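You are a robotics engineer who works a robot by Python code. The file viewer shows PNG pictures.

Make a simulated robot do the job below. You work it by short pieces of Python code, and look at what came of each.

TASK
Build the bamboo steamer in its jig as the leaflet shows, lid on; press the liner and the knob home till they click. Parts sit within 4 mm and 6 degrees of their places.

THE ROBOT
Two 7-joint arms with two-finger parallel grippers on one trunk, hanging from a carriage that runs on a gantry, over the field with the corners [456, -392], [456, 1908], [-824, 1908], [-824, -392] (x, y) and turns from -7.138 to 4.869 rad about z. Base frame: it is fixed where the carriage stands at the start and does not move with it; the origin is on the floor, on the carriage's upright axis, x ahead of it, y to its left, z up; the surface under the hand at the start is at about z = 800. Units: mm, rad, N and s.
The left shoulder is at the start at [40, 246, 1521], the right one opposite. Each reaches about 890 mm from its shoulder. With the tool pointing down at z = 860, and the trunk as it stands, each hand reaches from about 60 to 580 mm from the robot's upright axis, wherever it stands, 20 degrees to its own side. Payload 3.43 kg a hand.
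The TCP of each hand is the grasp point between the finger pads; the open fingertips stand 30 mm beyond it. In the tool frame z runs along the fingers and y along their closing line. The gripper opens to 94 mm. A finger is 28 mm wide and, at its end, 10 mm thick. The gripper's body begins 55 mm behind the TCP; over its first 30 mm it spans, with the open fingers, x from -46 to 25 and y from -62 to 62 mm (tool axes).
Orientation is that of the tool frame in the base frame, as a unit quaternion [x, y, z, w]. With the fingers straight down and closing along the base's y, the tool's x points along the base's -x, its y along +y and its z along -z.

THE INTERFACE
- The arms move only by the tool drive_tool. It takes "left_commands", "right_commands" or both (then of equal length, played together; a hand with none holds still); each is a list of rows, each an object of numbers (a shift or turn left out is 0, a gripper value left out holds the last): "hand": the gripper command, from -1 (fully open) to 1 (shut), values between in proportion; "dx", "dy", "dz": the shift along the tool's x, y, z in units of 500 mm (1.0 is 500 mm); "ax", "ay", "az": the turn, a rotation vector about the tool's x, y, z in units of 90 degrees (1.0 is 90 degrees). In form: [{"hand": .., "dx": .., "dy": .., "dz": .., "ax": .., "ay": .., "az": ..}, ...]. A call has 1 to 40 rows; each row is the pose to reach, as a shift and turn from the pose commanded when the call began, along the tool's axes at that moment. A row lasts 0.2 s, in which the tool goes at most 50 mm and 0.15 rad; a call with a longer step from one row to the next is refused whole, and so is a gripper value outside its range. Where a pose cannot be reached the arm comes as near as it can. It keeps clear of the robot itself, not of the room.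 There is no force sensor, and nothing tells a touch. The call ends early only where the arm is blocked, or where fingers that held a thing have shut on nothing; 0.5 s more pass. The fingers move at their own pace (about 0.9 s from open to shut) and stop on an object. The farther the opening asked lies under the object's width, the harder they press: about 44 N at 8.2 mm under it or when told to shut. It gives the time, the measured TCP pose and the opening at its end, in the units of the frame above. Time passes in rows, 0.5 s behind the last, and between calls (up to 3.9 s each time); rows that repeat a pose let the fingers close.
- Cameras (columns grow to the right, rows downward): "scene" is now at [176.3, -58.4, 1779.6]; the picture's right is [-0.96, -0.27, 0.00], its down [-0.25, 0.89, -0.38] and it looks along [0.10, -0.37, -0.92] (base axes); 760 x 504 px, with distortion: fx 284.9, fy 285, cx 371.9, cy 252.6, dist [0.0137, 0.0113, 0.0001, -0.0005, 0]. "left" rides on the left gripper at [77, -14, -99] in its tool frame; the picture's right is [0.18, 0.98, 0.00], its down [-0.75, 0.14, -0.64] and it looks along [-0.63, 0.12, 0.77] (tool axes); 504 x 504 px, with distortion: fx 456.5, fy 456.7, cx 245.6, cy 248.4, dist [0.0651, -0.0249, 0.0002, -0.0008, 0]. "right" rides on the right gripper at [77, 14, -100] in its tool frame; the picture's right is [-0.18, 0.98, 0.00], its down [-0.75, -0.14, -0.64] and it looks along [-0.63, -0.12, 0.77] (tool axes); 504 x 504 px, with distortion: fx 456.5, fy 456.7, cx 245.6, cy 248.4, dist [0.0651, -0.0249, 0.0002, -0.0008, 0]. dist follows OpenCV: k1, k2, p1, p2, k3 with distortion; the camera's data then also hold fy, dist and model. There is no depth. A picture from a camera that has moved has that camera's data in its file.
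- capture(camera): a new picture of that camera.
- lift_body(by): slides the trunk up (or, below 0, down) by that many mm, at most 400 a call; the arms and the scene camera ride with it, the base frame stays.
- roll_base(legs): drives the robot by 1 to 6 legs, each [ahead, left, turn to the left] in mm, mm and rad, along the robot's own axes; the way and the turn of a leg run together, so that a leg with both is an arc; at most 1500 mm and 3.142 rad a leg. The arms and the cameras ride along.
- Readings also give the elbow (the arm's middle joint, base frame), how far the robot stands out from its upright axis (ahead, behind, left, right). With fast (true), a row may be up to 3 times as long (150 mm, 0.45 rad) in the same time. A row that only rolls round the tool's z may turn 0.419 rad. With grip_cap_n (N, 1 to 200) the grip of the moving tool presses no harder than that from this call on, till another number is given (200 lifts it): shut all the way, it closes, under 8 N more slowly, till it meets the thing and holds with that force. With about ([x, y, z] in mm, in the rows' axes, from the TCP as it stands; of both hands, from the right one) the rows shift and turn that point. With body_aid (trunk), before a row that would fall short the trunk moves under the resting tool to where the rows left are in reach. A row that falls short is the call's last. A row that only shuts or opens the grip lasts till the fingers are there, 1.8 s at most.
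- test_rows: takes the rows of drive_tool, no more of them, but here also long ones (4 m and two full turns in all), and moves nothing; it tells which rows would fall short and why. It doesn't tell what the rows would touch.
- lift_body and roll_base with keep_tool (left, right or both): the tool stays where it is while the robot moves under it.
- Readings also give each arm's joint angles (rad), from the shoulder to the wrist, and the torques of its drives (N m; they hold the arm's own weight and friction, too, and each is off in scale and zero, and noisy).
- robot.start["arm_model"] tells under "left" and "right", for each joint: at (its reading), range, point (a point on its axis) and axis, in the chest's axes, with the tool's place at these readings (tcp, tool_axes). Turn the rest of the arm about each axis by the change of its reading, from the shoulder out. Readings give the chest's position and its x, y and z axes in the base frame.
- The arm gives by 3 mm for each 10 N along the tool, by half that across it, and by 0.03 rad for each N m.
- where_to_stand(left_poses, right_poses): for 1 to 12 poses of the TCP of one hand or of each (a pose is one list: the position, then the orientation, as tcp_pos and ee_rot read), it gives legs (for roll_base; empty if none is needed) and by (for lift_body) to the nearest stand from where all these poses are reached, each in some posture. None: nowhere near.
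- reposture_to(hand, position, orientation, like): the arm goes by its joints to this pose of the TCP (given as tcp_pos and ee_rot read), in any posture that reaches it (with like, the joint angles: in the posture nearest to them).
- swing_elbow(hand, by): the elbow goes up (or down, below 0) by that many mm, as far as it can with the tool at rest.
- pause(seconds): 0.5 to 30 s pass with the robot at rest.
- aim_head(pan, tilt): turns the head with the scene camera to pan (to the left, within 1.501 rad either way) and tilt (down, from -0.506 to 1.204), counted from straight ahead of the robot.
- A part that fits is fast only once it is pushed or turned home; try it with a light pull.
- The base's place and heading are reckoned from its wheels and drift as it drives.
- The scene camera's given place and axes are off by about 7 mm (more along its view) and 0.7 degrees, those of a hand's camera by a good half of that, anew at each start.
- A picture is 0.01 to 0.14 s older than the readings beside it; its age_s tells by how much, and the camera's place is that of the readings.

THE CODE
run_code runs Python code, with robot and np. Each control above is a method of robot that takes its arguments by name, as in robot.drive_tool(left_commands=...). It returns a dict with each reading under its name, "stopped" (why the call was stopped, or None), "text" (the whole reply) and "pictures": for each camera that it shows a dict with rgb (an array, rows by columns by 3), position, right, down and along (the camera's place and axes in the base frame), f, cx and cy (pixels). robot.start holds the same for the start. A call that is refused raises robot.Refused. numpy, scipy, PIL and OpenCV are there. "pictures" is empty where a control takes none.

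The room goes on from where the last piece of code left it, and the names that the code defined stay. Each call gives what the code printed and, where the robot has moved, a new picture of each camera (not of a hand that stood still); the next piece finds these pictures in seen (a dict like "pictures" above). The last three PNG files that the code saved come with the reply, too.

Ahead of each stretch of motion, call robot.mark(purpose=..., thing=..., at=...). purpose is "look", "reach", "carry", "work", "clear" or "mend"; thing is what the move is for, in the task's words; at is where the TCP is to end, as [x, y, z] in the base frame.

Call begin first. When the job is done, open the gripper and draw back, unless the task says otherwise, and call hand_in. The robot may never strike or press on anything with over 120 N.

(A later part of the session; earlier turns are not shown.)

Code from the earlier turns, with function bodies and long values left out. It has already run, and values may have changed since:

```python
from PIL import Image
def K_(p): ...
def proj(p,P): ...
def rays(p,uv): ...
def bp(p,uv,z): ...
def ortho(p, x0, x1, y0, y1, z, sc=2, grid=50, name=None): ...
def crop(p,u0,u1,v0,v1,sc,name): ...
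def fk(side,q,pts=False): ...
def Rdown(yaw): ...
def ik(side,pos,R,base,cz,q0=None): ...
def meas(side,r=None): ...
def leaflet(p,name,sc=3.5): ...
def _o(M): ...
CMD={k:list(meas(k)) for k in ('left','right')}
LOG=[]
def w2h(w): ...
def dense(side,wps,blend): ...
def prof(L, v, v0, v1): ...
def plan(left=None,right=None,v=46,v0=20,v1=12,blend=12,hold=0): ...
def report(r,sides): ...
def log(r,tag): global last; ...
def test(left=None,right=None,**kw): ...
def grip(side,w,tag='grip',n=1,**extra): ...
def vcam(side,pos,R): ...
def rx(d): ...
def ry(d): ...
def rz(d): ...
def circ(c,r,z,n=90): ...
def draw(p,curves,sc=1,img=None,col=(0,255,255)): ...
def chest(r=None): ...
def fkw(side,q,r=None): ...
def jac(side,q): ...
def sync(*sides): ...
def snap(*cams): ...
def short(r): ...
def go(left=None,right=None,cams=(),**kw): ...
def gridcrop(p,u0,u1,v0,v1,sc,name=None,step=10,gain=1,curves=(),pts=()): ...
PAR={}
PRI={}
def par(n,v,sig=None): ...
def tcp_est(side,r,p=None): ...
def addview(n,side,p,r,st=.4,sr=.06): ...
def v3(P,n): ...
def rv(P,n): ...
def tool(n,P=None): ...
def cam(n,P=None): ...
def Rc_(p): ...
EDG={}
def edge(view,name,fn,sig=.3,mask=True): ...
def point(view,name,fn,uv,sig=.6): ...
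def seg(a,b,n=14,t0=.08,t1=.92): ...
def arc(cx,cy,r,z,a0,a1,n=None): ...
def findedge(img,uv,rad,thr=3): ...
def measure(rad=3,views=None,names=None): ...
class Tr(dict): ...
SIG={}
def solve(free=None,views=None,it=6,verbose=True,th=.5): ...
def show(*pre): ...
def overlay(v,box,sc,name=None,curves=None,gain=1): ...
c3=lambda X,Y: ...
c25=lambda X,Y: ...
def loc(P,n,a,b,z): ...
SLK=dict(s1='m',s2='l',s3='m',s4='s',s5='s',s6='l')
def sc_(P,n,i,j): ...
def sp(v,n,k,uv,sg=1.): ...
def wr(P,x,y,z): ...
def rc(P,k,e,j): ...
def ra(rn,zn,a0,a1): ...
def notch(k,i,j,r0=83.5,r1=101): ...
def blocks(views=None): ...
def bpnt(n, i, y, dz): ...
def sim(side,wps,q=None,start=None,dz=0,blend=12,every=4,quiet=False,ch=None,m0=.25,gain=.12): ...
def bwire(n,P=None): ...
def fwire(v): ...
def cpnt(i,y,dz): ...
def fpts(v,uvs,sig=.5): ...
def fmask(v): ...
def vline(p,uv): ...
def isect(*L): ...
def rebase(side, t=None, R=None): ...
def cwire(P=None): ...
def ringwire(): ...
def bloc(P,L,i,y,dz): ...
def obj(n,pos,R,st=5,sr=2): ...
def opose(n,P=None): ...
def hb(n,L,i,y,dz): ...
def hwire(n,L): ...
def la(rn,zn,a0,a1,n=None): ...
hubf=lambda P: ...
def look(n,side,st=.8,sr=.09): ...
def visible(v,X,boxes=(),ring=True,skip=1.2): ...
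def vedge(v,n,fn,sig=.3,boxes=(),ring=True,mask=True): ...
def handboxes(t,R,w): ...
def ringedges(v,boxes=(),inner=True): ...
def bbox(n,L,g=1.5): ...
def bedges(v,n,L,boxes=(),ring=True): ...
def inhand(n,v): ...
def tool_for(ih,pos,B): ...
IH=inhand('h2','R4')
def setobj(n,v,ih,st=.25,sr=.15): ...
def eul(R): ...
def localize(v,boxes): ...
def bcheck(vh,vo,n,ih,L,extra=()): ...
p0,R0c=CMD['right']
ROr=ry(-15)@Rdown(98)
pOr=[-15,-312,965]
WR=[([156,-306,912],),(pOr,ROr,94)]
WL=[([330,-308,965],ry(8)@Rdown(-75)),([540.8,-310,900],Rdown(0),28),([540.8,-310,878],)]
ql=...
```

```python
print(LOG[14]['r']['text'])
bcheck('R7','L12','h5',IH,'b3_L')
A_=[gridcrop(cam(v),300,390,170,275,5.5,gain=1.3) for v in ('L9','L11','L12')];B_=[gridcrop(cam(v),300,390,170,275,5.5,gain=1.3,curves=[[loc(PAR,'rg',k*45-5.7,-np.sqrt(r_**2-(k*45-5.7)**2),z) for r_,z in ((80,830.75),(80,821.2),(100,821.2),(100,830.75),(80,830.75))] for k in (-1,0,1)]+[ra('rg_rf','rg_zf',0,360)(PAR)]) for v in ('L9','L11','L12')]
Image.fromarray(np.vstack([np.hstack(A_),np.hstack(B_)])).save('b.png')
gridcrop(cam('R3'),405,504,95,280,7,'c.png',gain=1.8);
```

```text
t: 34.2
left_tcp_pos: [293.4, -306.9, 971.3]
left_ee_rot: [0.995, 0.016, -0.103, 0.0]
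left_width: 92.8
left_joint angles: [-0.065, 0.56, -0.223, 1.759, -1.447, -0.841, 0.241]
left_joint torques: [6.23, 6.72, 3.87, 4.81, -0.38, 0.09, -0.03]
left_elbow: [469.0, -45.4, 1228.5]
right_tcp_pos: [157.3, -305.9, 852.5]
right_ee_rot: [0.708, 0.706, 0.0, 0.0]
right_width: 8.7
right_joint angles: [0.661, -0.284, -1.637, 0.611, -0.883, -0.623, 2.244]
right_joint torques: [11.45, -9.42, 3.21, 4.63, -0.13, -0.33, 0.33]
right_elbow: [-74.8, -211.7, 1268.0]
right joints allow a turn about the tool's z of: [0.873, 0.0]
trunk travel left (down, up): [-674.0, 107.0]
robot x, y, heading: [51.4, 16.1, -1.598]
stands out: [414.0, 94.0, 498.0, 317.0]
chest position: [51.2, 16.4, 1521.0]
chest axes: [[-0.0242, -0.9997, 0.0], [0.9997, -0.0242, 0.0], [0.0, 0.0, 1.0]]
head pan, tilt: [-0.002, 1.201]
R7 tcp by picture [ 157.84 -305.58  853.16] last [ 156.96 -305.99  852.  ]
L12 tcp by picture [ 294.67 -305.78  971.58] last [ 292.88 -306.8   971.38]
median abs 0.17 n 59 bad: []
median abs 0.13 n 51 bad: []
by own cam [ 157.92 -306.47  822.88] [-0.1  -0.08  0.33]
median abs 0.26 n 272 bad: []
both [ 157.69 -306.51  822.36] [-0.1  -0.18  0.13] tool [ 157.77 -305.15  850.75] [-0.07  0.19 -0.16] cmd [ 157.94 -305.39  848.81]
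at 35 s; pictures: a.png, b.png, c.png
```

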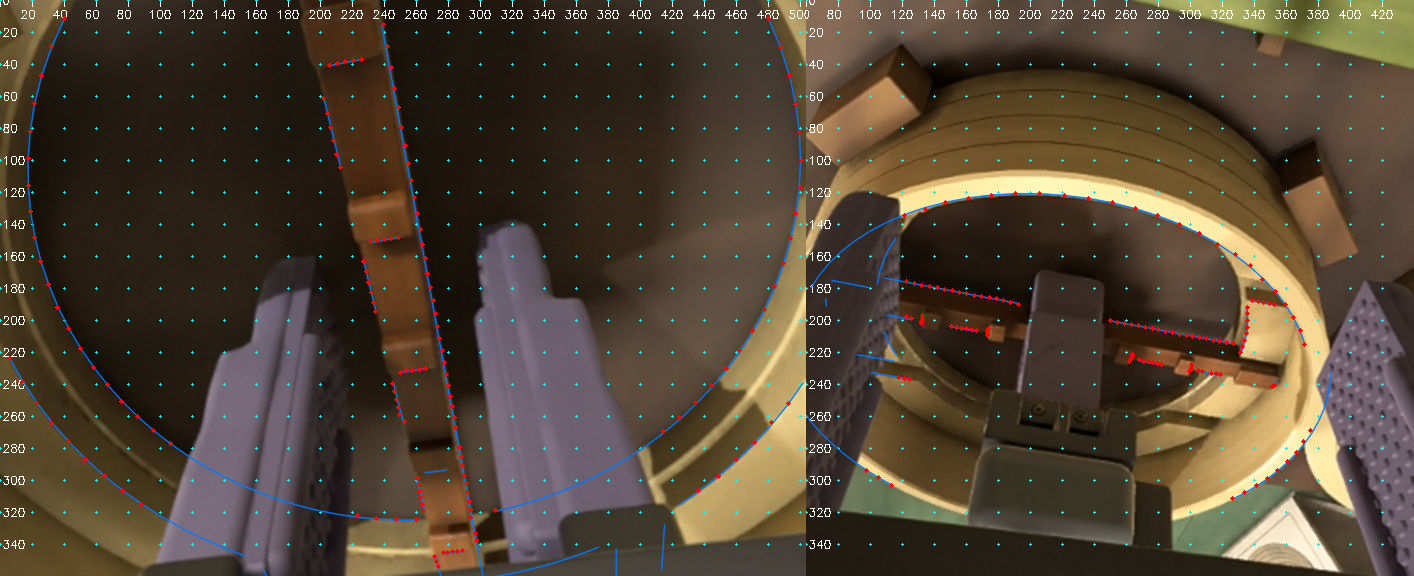

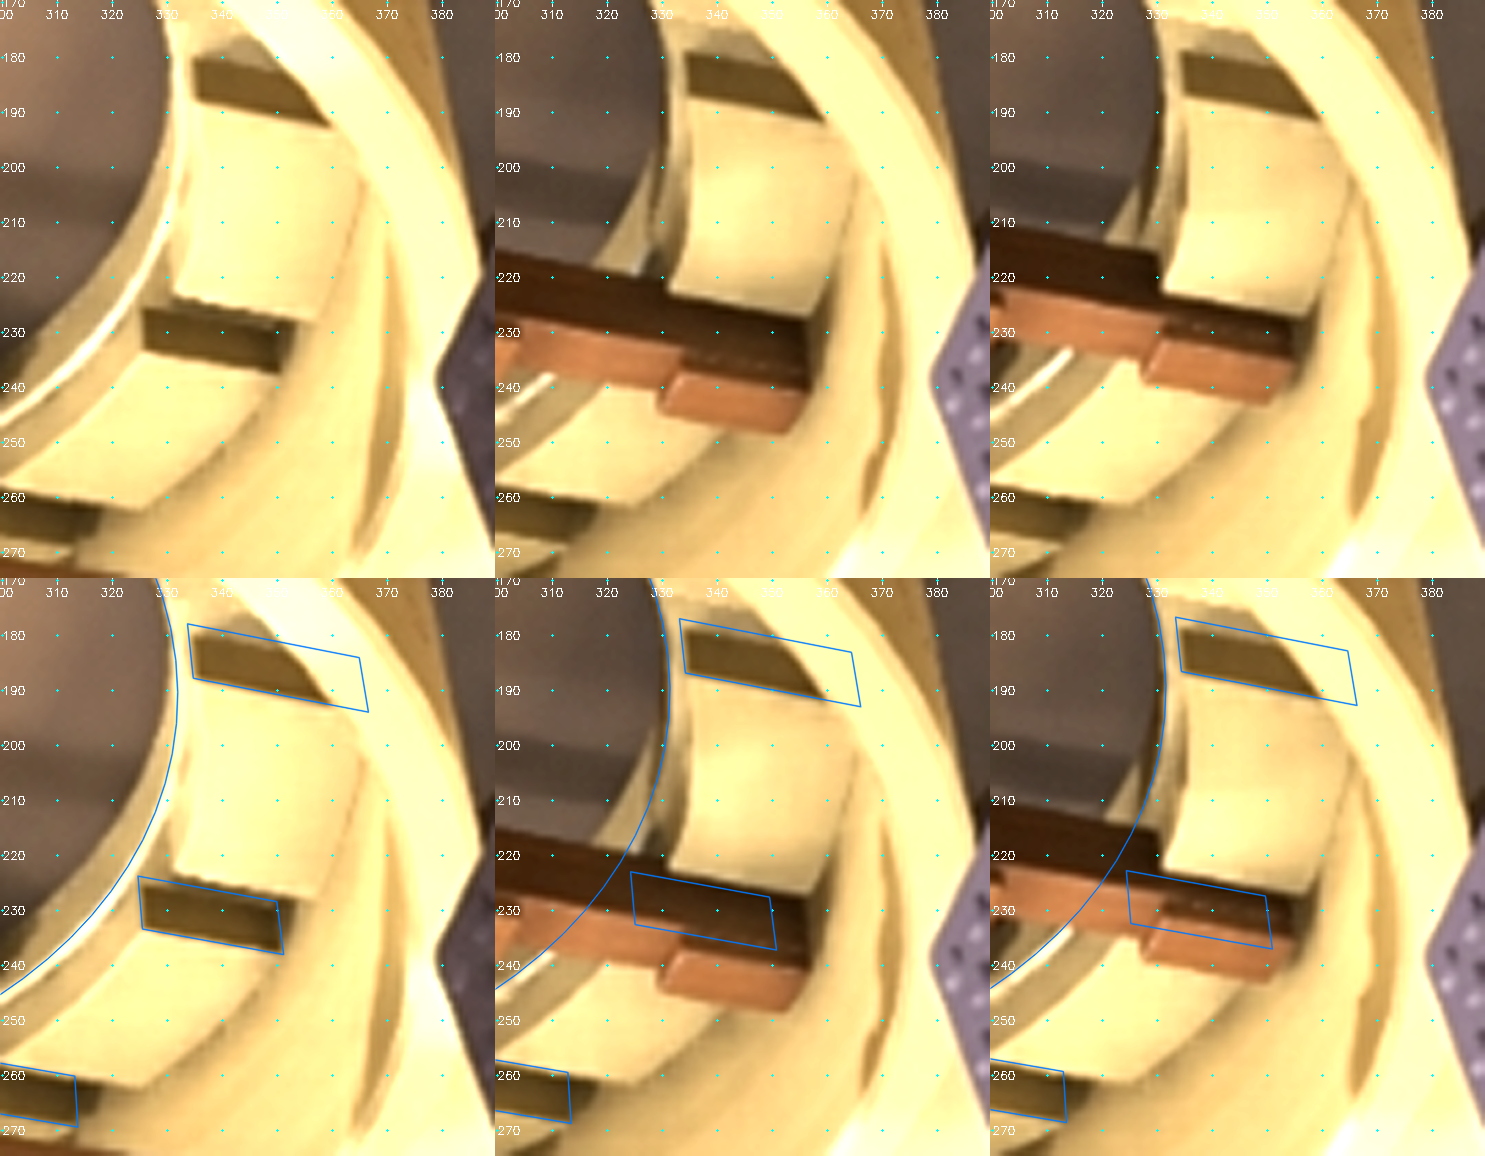

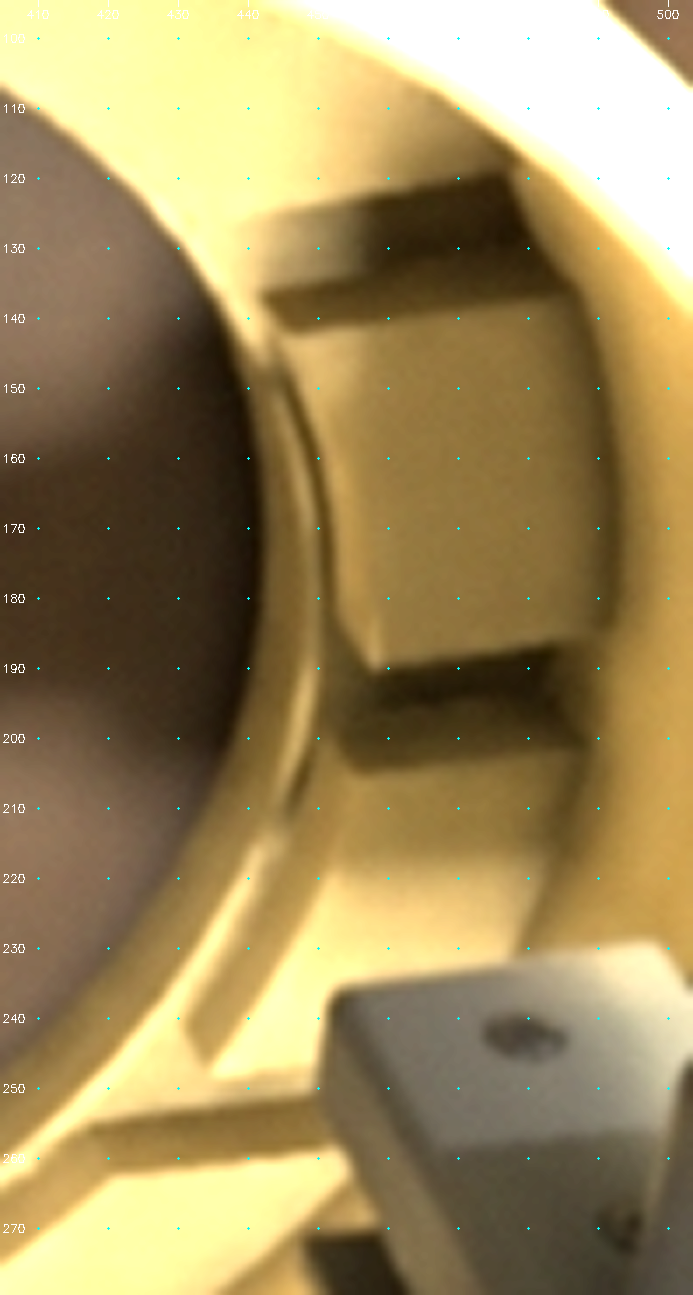

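```python
for k in range(3): EDG.pop(('L3','nfl%d'%k))
PAR['rg_zf']=822.7;PRI['rg_zf']=(822.7,.1)
rebase('right',*tool('R7'));rebase('left',*tool('L12'))
WR=[([156,-305,915],),(pOr,ROr,94)]
WL=[([330,-308,965],ry(8)@Rdown(-75)),([541,-310.3,905],Rdown(-.1),25),([541,-310.3,878],)]
robot.mark(purpose='reach',thing='the first short bearer',at=[541,-310,849])
go(left=WL,right=WR,blend=8,tag='hover b1')
```

```text
left tcp [ 540.4 -309.1  877.5] err [-0.6  1.2 -0.5] rot err deg [ 0.16 -0.    0.02] w 24.8 
   q [-0.077, 0.766, -0.168, 1.204, -0.995, -0.649, 1.07] tau [5.65, 14.46, 5.35, 3.03, -0.43, -0.15, -0.04] elbow [528.1, -47.3, 1271.8]
right tcp [ -15.9 -312.9  965.4] err [-0.9 -0.9  0.4] rot err deg [ 0.16  0.03 -0.23] w 94.1 
   q [1.14, 0.457, -2.049, 1.724, -0.689, -0.361, 0.941] tau [15.33, -0.75, 6.39, 3.25, 0.32, -0.22, 0.31] elbow [-328.0, -293.9, 1378.9]
t 38.8 chest [52.3, 16.9, 1521.2] stopped None
LOG 16 hover b1 []
at 39 s; pictures: scene, right, left
```

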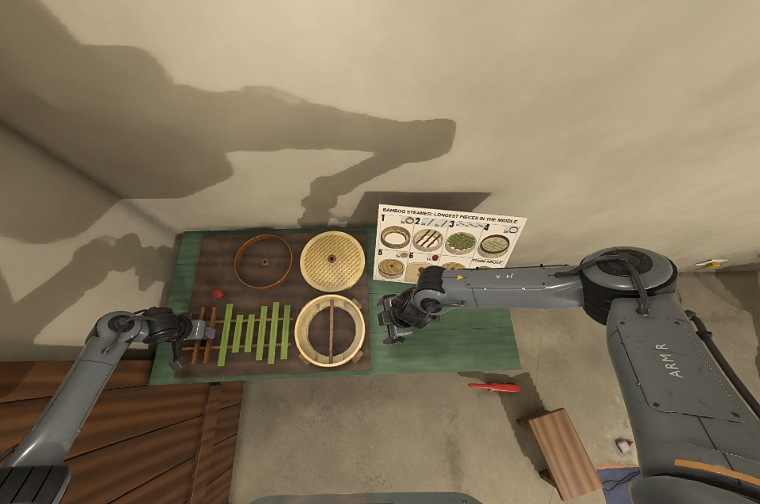

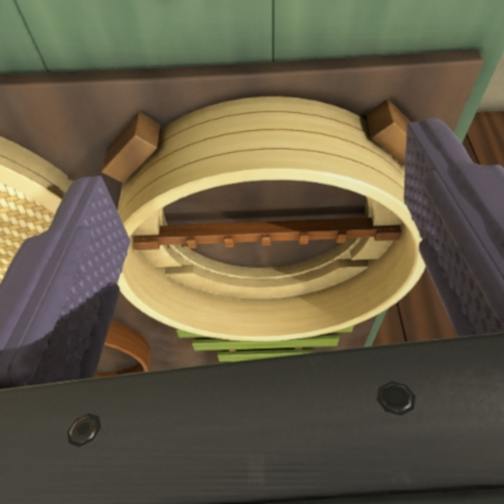

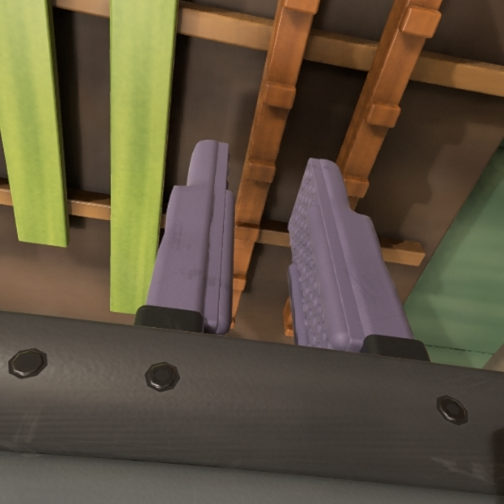

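```python
look('L13','left');look('R8','right')
obj('B0',[157.8,-306.6,822.7],np.eye(3),1,.4);PRI['B0_tz']=(822.7,.3);PRI['B0_rx']=(0,.05);PRI['B0_ry']=(0,.05)
localize('R8',[bbox('B0','b3_L')]);bedges('R8','B0','b3_L')
for rad in (3,2): measure(rad,['R8'],['B0']);solve(free=['B0','R8'],views=['R8'],th=1.2,verbose=rad==2)
show('B0','R8')
obj('k1',[PAR['b1_x'],PAR['b1_y'],PAR['rl_z']],np.eye(3),2,.5);PRI['k1_tz']=(PAR['rl_z'],.6);PRI['k1_rx']=(0,.05);PRI['k1_ry']=(0,.05)
bedges('L13','k1','b_L',ring=False)
for rad in (5,2): measure(rad,['L13']);solve(free=['k1'],views=['L13'],th=1.2,verbose=rad==2)
show('k1');print(inhand('k1','L13')[0],eul(tool('L13')[1]@Rdown(0).T))
overlay('R8',(0,504,0,380),2.6,'a.png');overlay('L13',(0,504,0,380),2.6,'b.png');
```

```text
L13 tcp by picture [ 540.74 -308.73  878.06] last [ 540.91 -308.89  877.28]
R8 tcp by picture [ -14.76 -311.8   965.95] last [ -14.9  -312.6   964.97]
median abs 0.3 n 168 bad: []
median abs 0.27 n 280 bad: []
R8_tx=-0.56(0.36)  R8_rx=-0.02(0.06)  R8_ty=-0.63(0.34)  R8_ry=0.07(0.07)  R8_tz=-1.05(0.34)  R8_rz=-0.05(0.08)  B0_tx=157.20(0.38)  B0_rx=0.00(0.05)  B0_ty=-306.39(0.17)  B0_ry=0.00(0.05)  B0_tz=822.59(0.25)  B0_rz=-0.03(0.18)
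median abs 0.22 n 72 bad: []
k1_tx=541.31(0.06)  k1_rx=-0.01(0.05)  k1_ty=-309.75(0.14)  k1_ry=-0.00(0.05)  k1_tz=820.63(0.30)  k1_rz=-0.11(0.06)
[-1.12  0.55 57.44] [ 0.1  -0.02 -0.06]
at 39 s; pictures: a.png, b.png
```

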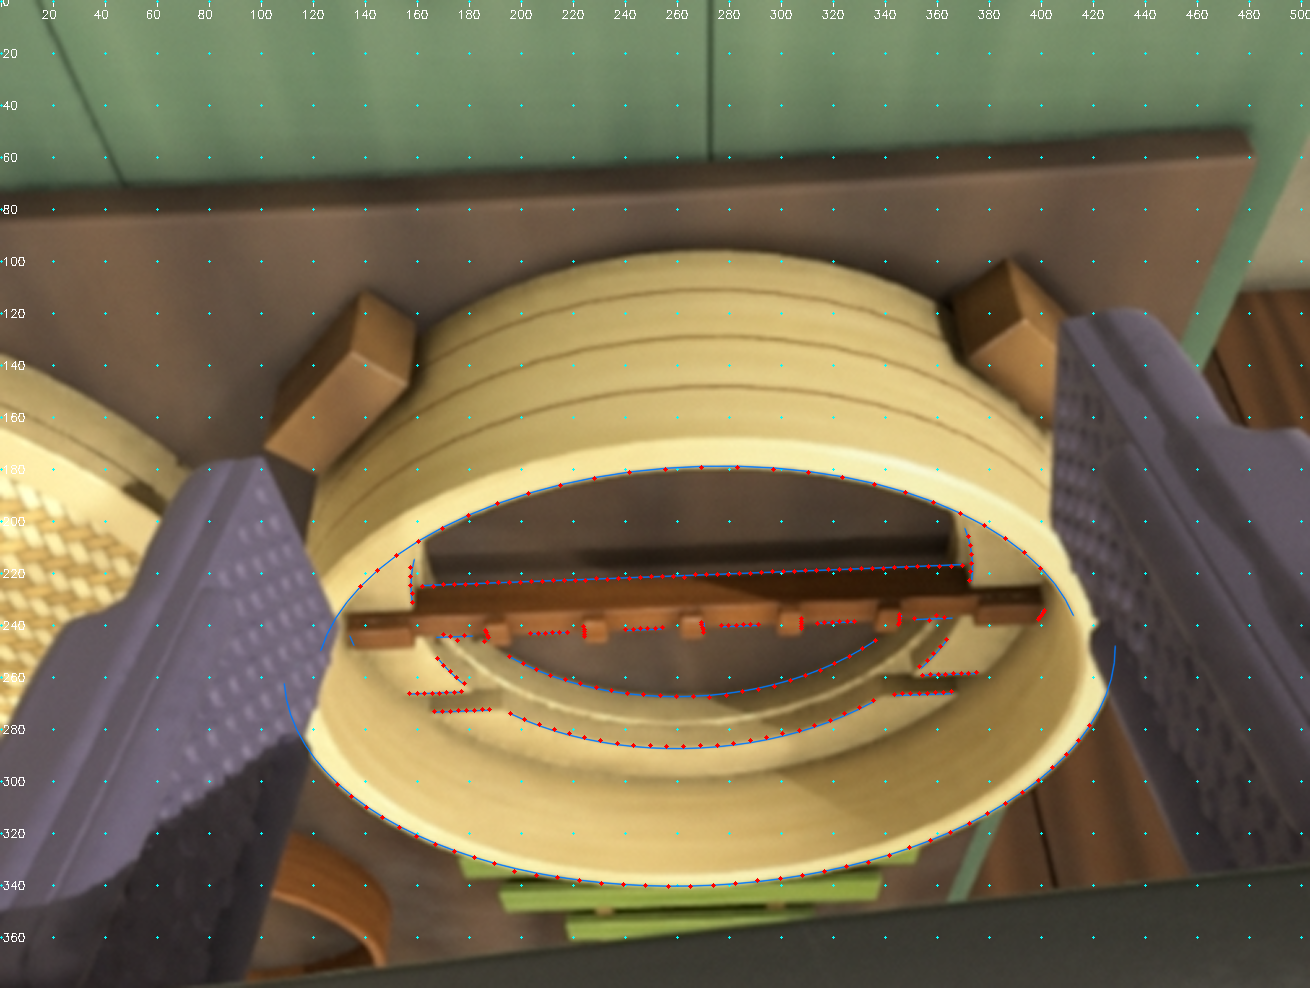

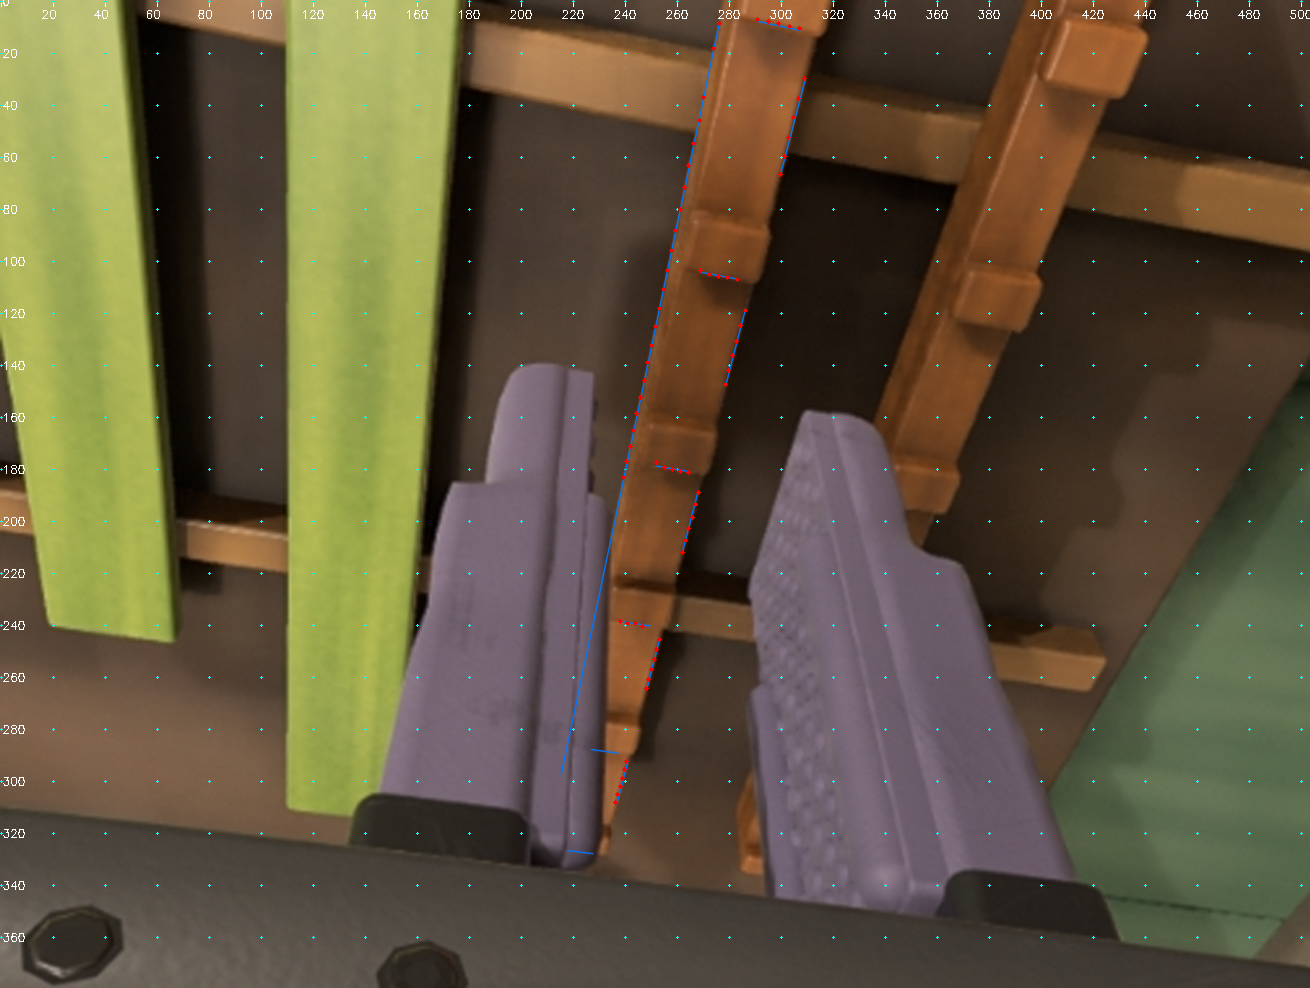

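```python
def pick_bearer(n,v,name):
    rebase('left',*tool(v));t,R=opose(n);p_=t+[0,0,28.8];R_=rz(eul(R)[2])@Rdown(0)
    robot.mark(purpose='reach',thing=name,at=p_.tolist())
    go(left=[(p_,R_)],v=20,v0=14,v1=6,tag='at '+name)
    r=grip('left',0,tag='grip '+name);assert 7<r['left_width']<11
def carry_bearer(k,name):
    p0=CMD['left'][0];X=PAR['rg_x']+45*k;Y=PAR['rg_y']+.3
    W=[(p0+[0,0,45],),([p0[0]-90,Y,922],Rdown(0)),([X-10*k,Y,925],),([X-10*k,Y,872],),([X,Y,863.5],)]
    q=sim('left',W,quiet=True,blend=7)
    robot.mark(purpose='carry',thing=name,at=[X,Y,851.5])
    go(left=W,blend=7,v=46,v0=14,v1=4,tag=name+' above ledge')
pick_bearer('k1','L13','the first short bearer')
p0=CMD['left'][0];X=113;Y=-306.6;k=-1
rows,_=plan(left=[(p0+[0,0,45],),([p0[0]-90,Y,922],Rdown(0)),([X-10*k,Y,925],),([X-10*k,Y,872],),([X,Y,863.5],)],blend=7,v=46,v0=14,v1=4)
print(np.array([p0+CMD['left'][1]@[q['dx']*500,q['dy']*500,q['dz']*500] for q in rows['left_commands']]).round(1))
```

```text
left tcp [ 540.4 -309.   848.9] err [-0.9  0.7 -0.5] rot err deg [ 0.16 -0.16  0.03] w 24.8 
   q [-0.026, 0.726, -0.218, 1.084, -0.911, -0.621, 0.976] tau [5.81, 13.63, 4.93, 2.86, -0.39, -0.15, -0.03] elbow [515.5, -59.1, 1263.0]
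t 39.8 chest [52.2, 16.8, 1521.2] stopped None
LOG 17 at the first short bearer []
left tcp [ 540.4 -308.9  848.8] err [-0.9  0.8 -0.6] rot err deg [ 0.16 -0.16  0.03] w 9.0 
   q [-0.028, 0.726, -0.218, 1.084, -0.909, -0.621, 0.976] tau [6.55, 13.62, 4.91, 2.64, -0.46, -0.1, -0.05] elbow [515.5, -59.1, 1263.0]
t 40.6 chest [52.2, 16.8, 1521.2] stopped None
LOG 18 grip the first short bearer []
[[ 541.3 -309.7  863.2]
 [ 540.7 -309.7  887.5]
 [ 504.8 -308.5  905.6]
 [ 461.5 -307.   918.8]
 [ 416.7 -306.6  922.3]
 [ 371.4 -306.6  922.7]
 [ 326.1 -306.6  923.1]
 [ 280.8 -306.6  923.6]
 [ 235.5 -306.6  924. ]
 [ 190.3 -306.6  924.4]
 [ 145.  -306.6  924.8]
 [ 123.  -306.6  905.6]
 [ 122.9 -306.6  882.7]
 [ 120.  -306.6  871.3]
 [ 115.8 -306.6  866.2]
 [ 113.  -306.6  863.5]]
at 41 s; pictures: scene, left
```

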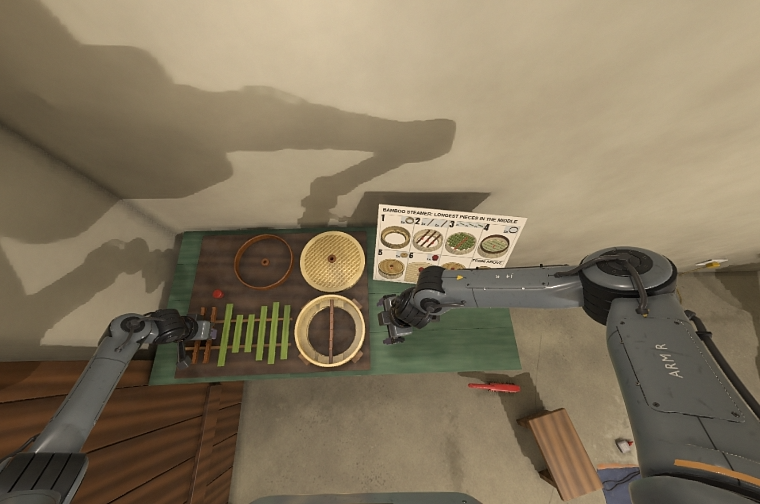

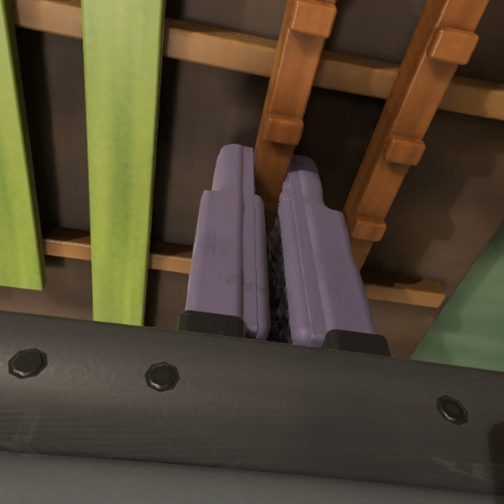

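```python
ONRACK=set(SLK)
def rackedges(v,skip=()):
    cx_=cam(v)['position'][0]
    for n in ONRACK-set(skip):
        for i in (-1,1):
            if (PAR[n+'_x']+i*10-cx_)*i>0: edge(v,n+'e%d'%i,lambda P,n=n,i=i:seg(sc_(P,n,i,-1),sc_(P,n,i,1),24))
        edge(v,n+'ef',lambda P,n=n:seg(sc_(P,n,-1,-1),sc_(P,n,1,-1),6,.2,.8))
    for k in (0,1):
        xs=np.array([291,293]+[306.4+38*i+19+d for i in range(6) for d in (-3,0,3)]+[556,558,560,600,605,610,615,620.])
        edge(v,'rail%d'%k,lambda P,k=k,xs=xs:np.array([wr(P,x,P['rl_y%d'%k]-4,P['rl_z']) for x in xs]))
    for rad in (5,2): measure(rad,[v]);solve(free=[v+'_'],views=[v],th=1,verbose=rad==2)
    show(v+'_')
def bearer_inhand(v,n,y0):
    look(v,'left');rackedges(v);t,R=tool(v)
    obj(n,[t[0],y0,PAR['rl_z']],rz(eul(R@Rdown(0).T)[2]),1,.15);PRI[n+'_tz']=(PAR['rl_z'],.3);PRI[n+'_rx']=(0,.05);PRI[n+'_ry']=(0,.1)
    bedges(v,n,'b_L',ring=False)
    for rad in (5,2): measure(rad,[v],[n]);solve(free=[n+'_'],views=[v],verbose=False)
    ih=inhand(n,v);print('in hand',ih[0],eul(Rdown(0)@ih[1]));return ih
IH1=bearer_inhand('L14','k2',-310.2)
assert abs(IH1[0][0])<2
def carry_bearer(k,name,ih):
    p0=CMD['left'][0];pe,R_=tool_for(ih,[PAR['rg_x']+45*k,PAR['rg_y']+.2,834.3],np.eye(3));X,Y,Z=pe
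    W=[(p0+[0,0,45],),([p0[0]-90,Y,922],R_),([X-10*k,Y,925],),([X-10*k,Y,Z+9],),(pe,)]
    q=sim('left',W,quiet=True,blend=7)
    robot.mark(purpose='carry',thing=name,at=[X,Y,Z-11.5])
    go(left=W,blend=7,v=46,v0=14,v1=4,tag=name+' above ledge')
rebase('left',*tool('L14'));carry_bearer(-1,'the first short bearer',IH1)
```

```text
L14 tcp by picture [ 541.12 -311.27  850.57] last [ 541.08 -309.5   848.98]
median abs 0.14 n 38 bad: []
L14_tx=-0.15(0.08)  L14_rx=-0.00(0.09)  L14_ty=1.42(0.08)  L14_ry=-0.07(0.07)  L14_tz=-0.64(0.19)  L14_rz=-0.08(0.05)
in hand [-0.13  0.09 30.47] [-0.13  0.19  0.02]
  worst margin 0.20 j5 err 0.0 smin 0.056 [ 0.18  0.25 -0.84  1.33 -0.81 -1.15  1.61] elbow [ 356. -112. 1196.]
left tcp [ 113.  -305.5  867.8] err [0.1 1.1 3. ] rot err deg [-0.21  0.44 -0.06] w 9.0 
   q [0.154, 0.246, -0.798, 1.351, -0.787, -1.166, 1.559] tau [8.26, -2.3, 2.21, 5.66, -0.45, -0.13, -0.03] elbow [355.9, -100.6, 1196.7]
t 44.1 chest [52.2, 16.8, 1521.2] stopped None
LOG 19 the first short bearer above ledge []
at 44 s; pictures: scene, left
```

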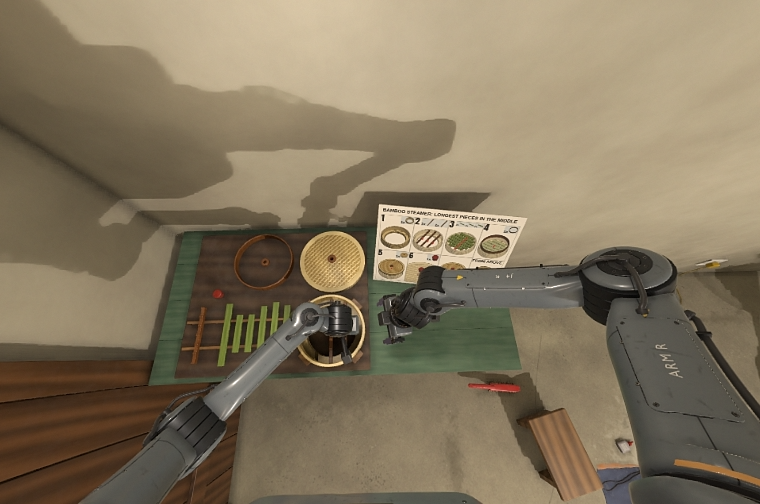

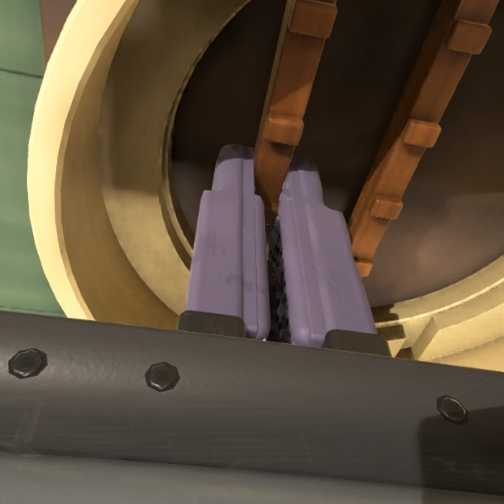

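```python
bcheck('L15','R9','k3',IH1,'b_L',[bbox('B0','b3_L')])
```

```text
L15 tcp by picture [ 113.63 -306.18  867.3 ] last [ 113.4  -306.54  867.96]
R9 tcp by picture [ -14.72 -311.96  965.87] last [ -15.46 -313.02  964.82]
median abs 0.17 n 57 bad: []
median abs 0.27 n 59 bad: []
by own cam [ 113.04 -305.42  837.7 ] [-0.09  0.44 -0.06]
median abs 0.23 n 214 bad: []
both [ 113.12 -305.97  837.92] [-0.39  0.5   0.01] tool [ 113.04 -305.37  868.09] [ 0.03  0.21 -0.06] cmd [ 112.86 -306.64  864.77]
at 44 s; pictures: a.png
```

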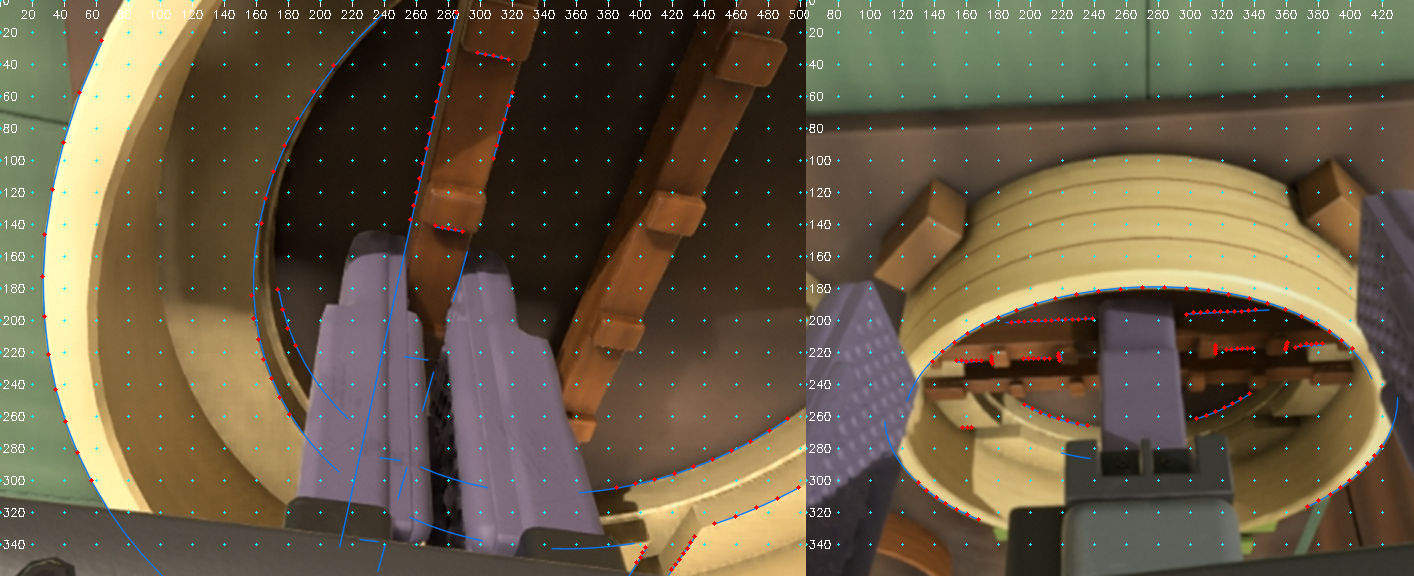

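```python
rebase('left',*tool('L15'));p0,R0c=CMD['left']
go(left=[(p0+[0,-.9,-4],),(p0+[0,-.9,-15],)],blend=0,v=6,v0=4,v1=3,tag='b1 seated')
```

```text
left tcp [ 113.5 -308.4  853.2] err [ 0.5 -2.1  0.1] rot err deg [-0.11  0.03  0.06] w 9.0 
   q [0.176, 0.243, -0.84, 1.29, -0.73, -1.119, 1.529] tau [8.29, -2.04, 2.32, 5.57, -0.46, -0.05, 0.01] elbow [354.5, -109.4, 1197.5]
t 45.2 chest [52.2, 16.8, 1521.2] stopped None
LOG 20 b1 seated []
at 45 s; pictures: scene, left
```

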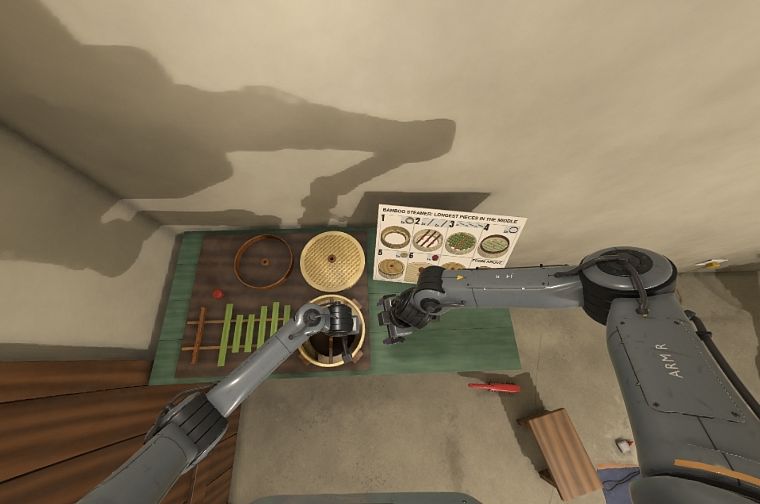

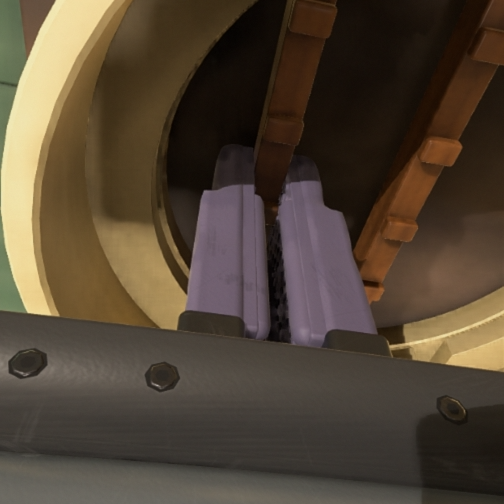

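```python
bcheck('L16','R10','k4',IH1,'b_L',[bbox('B0','b3_L')])
```

```text
L16 tcp by picture [ 112.97 -307.49  853.66] last [ 113.78 -308.28  852.84]
R10 tcp by picture [ -14.61 -311.87  965.89] last [ -15.38 -313.02  964.82]
median abs 0.21 n 41 bad: []
median abs 0.32 n 54 bad: []
by own cam [ 113.07 -307.02  822.99] [-0.15  0.58 -0.05]
median abs 0.19 n 157 bad: []
both [ 113.   -307.65  822.94] [-0.24  0.63 -0.16] tool [ 113.09 -307.03  853.3 ] [-0.02  0.33 -0.05] cmd [ 113.04 -306.27  853.09]
at 45 s; pictures: a.png
```

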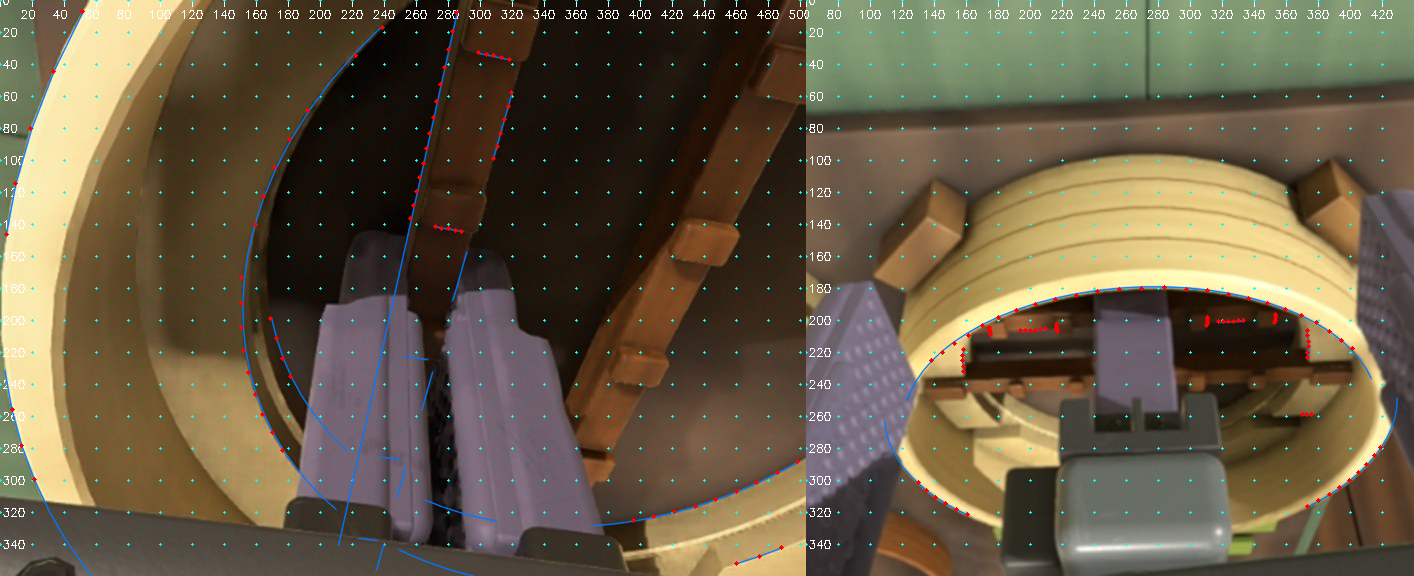

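```python
def seated(n,x,y):
    for a in 'xyz': PAR.pop(n+'_t'+a,0);PAR.pop(n+'_r'+a,0)
    obj(n,[x,y,822.75],np.eye(3),1.5,.4);PRI[n+'_tz']=(822.75,.01);PRI[n+'_rx']=(0,.01);PRI[n+'_ry']=(0,.01)
def teeth(v,items,boxes=()):
    for n,x,L in items:
        m=v+n;m='T'+m;seated(m,x,-306.9);bedges(v,m,L,boxes)
        for rad in (4,2): measure(rad,[v],[m]);solve(free=[m+'_'],views=[v],verbose=False)
        print(v,n,opose(m)[0],'yaw %.2f'%PAR[m+'_rz'],'sy %.2f'%SIG[m+'_ty'])
teeth('L16',[('A',113,'b_L'),('M',157.7,'b3_L')]);teeth('L15',[('M',157.7,'b3_L')]);teeth('R7',[('M',157.7,'b3_L')]);teeth('R10',[('A',113,'b_L'),('M',157.7,'b3_L')],handboxes(*tool('L16'),9))
ortho(cam('R10'),80,200,-415,-200,838.3,6,20,'a.png');ortho(cam('L16'),80,200,-415,-200,838.3,6,20,'b.png');
```

```text
L16 A [ 113.03 -307.59  822.75] yaw -0.18 sy 0.07
L16 M [ 157.53 -305.91  822.75] yaw -0.18 sy 0.06
L15 M [ 157.45 -306.07  822.75] yaw -0.24 sy 0.06
R7 M [ 157.71 -306.3   822.75] yaw 0.11 sy 0.06
R10 A [ 113.19 -307.72  822.75] yaw 0.13 sy 0.13
R10 M [ 157.77 -305.93  822.75] yaw 0.04 sy 0.30
at 45 s; pictures: a.png, b.png
```

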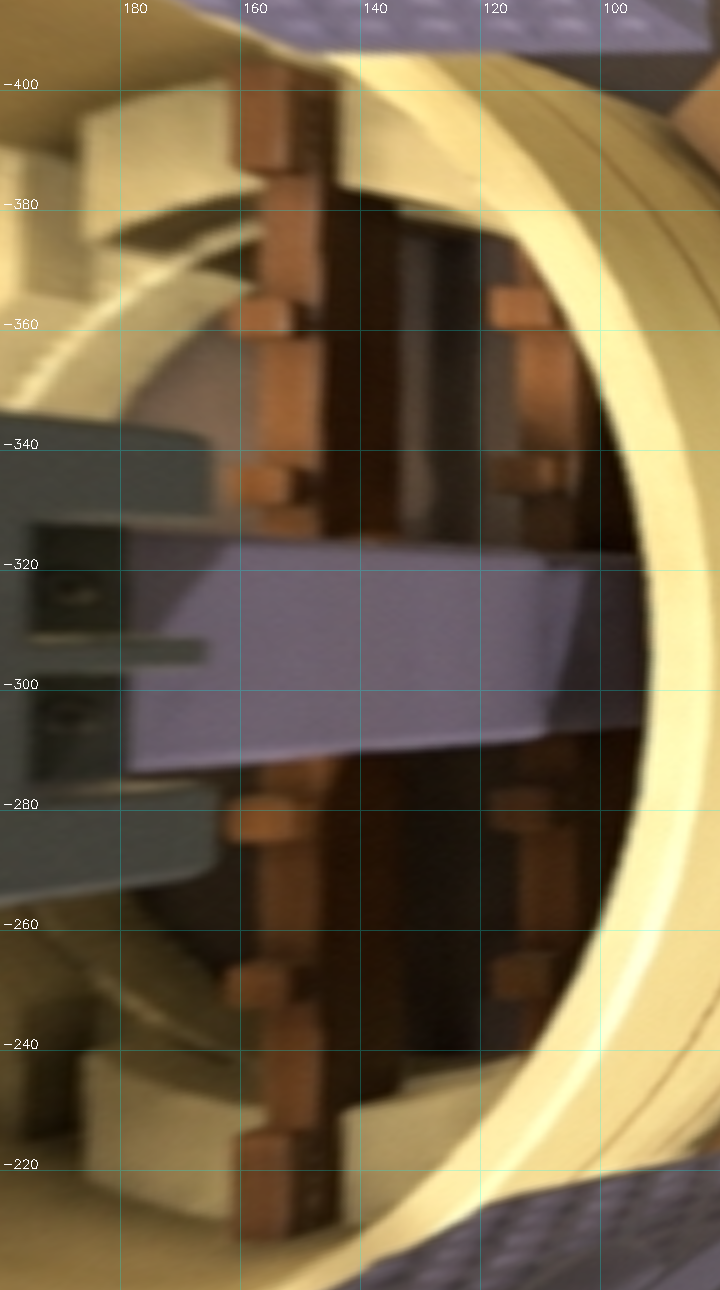

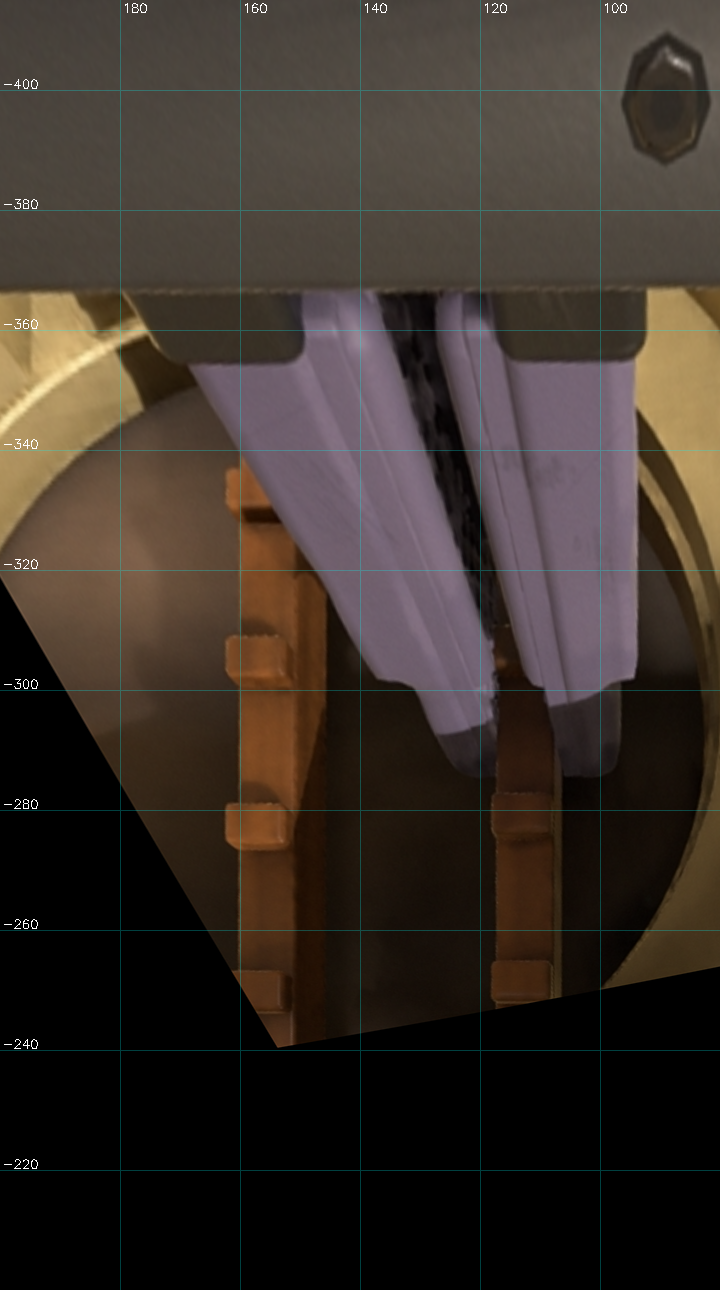

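```python
rebase('left',*tool('L16'));p0,R0c=CMD['left']
go(left=[(p0+[0,1.7,.2],)],blend=0,v=3,v0=3,v1=3,tag='b1 align')
```

```text
left tcp [ 113.3 -306.8  853.8] err [ 0.2 -1.5  0.3] rot err deg [ 0.1  -0.08 -0.11] w 9.0 
   q [0.173, 0.244, -0.84, 1.293, -0.73, -1.121, 1.529] tau [7.47, -1.96, 2.05, 5.85, -0.44, -0.18, 0.04] elbow [355.2, -105.2, 1196.0]
t 45.9 chest [52.3, 16.7, 1521.2] stopped None
LOG 21 b1 align []
at 46 s; pictures: scene
```

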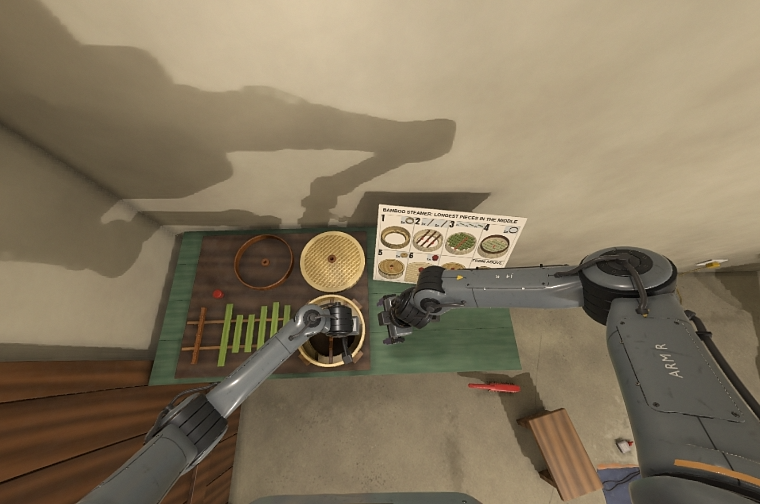

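```python
bcheck('L17','R11','k5',IH1,'b_L',[bbox('B0','b3_L')])
teeth('L17',[('A',113,'b_L'),('M',157.7,'b3_L')]);teeth('R11',[('A',113,'b_L'),('M',157.7,'b3_L')],handboxes(*tool('L17'),9))
```

```text
L17 tcp by picture [ 113.62 -306.24  853.18] last [ 113.84 -306.83  853.11]
R11 tcp by picture [ -14.6  -312.17  965.9 ] last [ -15.33 -313.22  964.85]
median abs 0.22 n 40 bad: []
median abs 0.2 n 56 bad: []
by own cam [ 113.04 -305.22  822.68] [-0.03  0.49 -0.02]
median abs 0.19 n 155 bad: []
both [ 112.99 -305.85  822.62] [-0.15  0.54 -0.13] tool [ 113.03 -305.28  853.01] [ 0.1   0.24 -0.03] cmd [ 113.09 -305.33  853.5 ]
L17 A [ 112.96 -306.75  822.75] yaw -0.18 sy 0.09
L17 M [ 157.49 -305.98  822.75] yaw -0.13 sy 0.06
R11 A [ 112.81 -305.96  822.75] yaw 0.09 sy 0.13
R11 M [ 157.57 -306.02  822.75] yaw -0.02 sy 0.28
at 46 s; pictures: a.png
```

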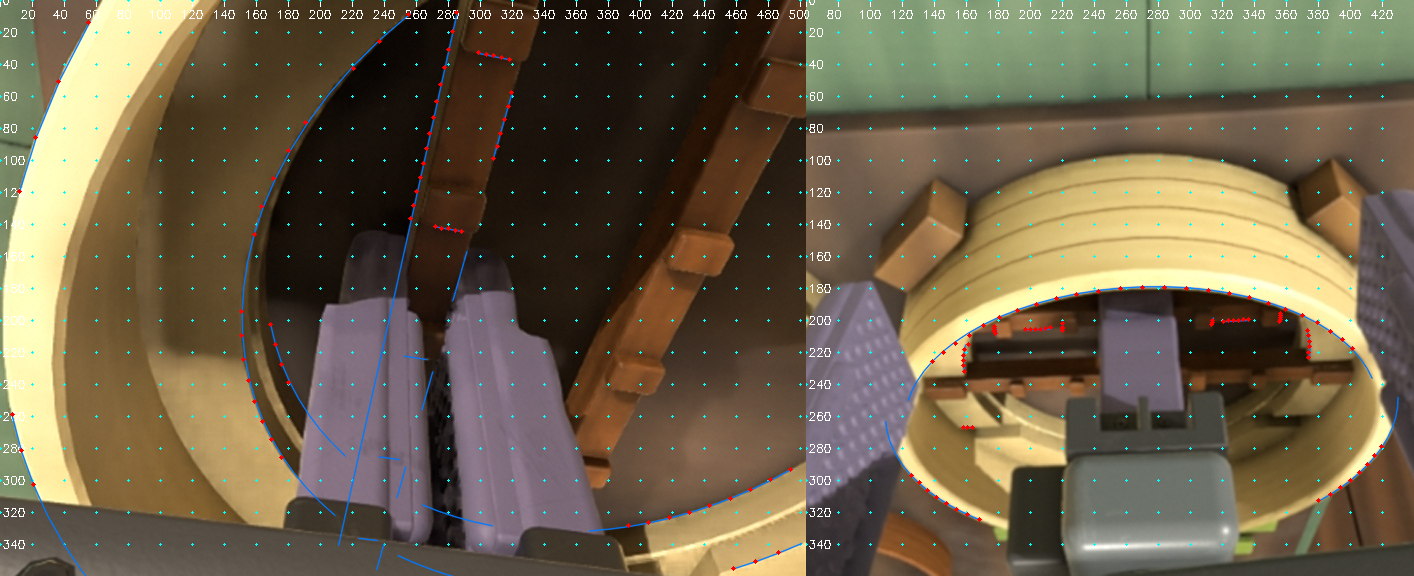

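```python
robot.mark(purpose='clear',thing='the first short bearer',at=[113,-305,915])
grip('left',25,tag='release b1');rebase('left',*tool('L17'));p0=CMD['left'][0]
W=[(p0+[0,0,68],),([470,-310,925],Rdown(-.1)),([576,-310.4,905],),([576,-310.4,876],)]
sim('left',W,quiet=True,blend=8)
robot.mark(purpose='reach',thing='the second short bearer',at=[576,-310.4,849])
go(left=W,blend=8,v0=16,v1=10,tag='hover b2');
```

```text
left tcp [ 114.1 -305.9  852.2] err [ 1.  -0.6 -1.3] rot err deg [-0.06 -0.08  0.05] w 24.8 
   q [0.171, 0.244, -0.84, 1.295, -0.728, -1.121, 1.531] tau [7.89, -1.6, 2.28, 5.3, -0.46, -0.08, -0.03] elbow [355.2, -105.2, 1196.0]
t 46.6 chest [52.2, 16.8, 1521.2] stopped None
LOG 22 release b1 []
  worst margin 0.21 j5 err 0.0 smin 0.057 [-0.05  0.76 -0.09  1.09 -1.   -0.63  0.94] elbow [ 527.  -52. 1271.]
left tcp [ 576.3 -309.3  876.5] err [0.3 1.1 0.5] rot err deg [-0.24  0.08  0.1 ] w 24.8 
   q [-0.047, 0.784, -0.143, 1.1, -0.99, -0.597, 0.977] tau [5.97, 15.12, 5.37, 2.45, -0.37, -0.18, -0.03] elbow [530.1, -52.6, 1277.6]
t 50.1 chest [51.7, 18.1, 1521.5] stopped None
LOG 23 hover b2 []
at 50 s; pictures: scene, left
```

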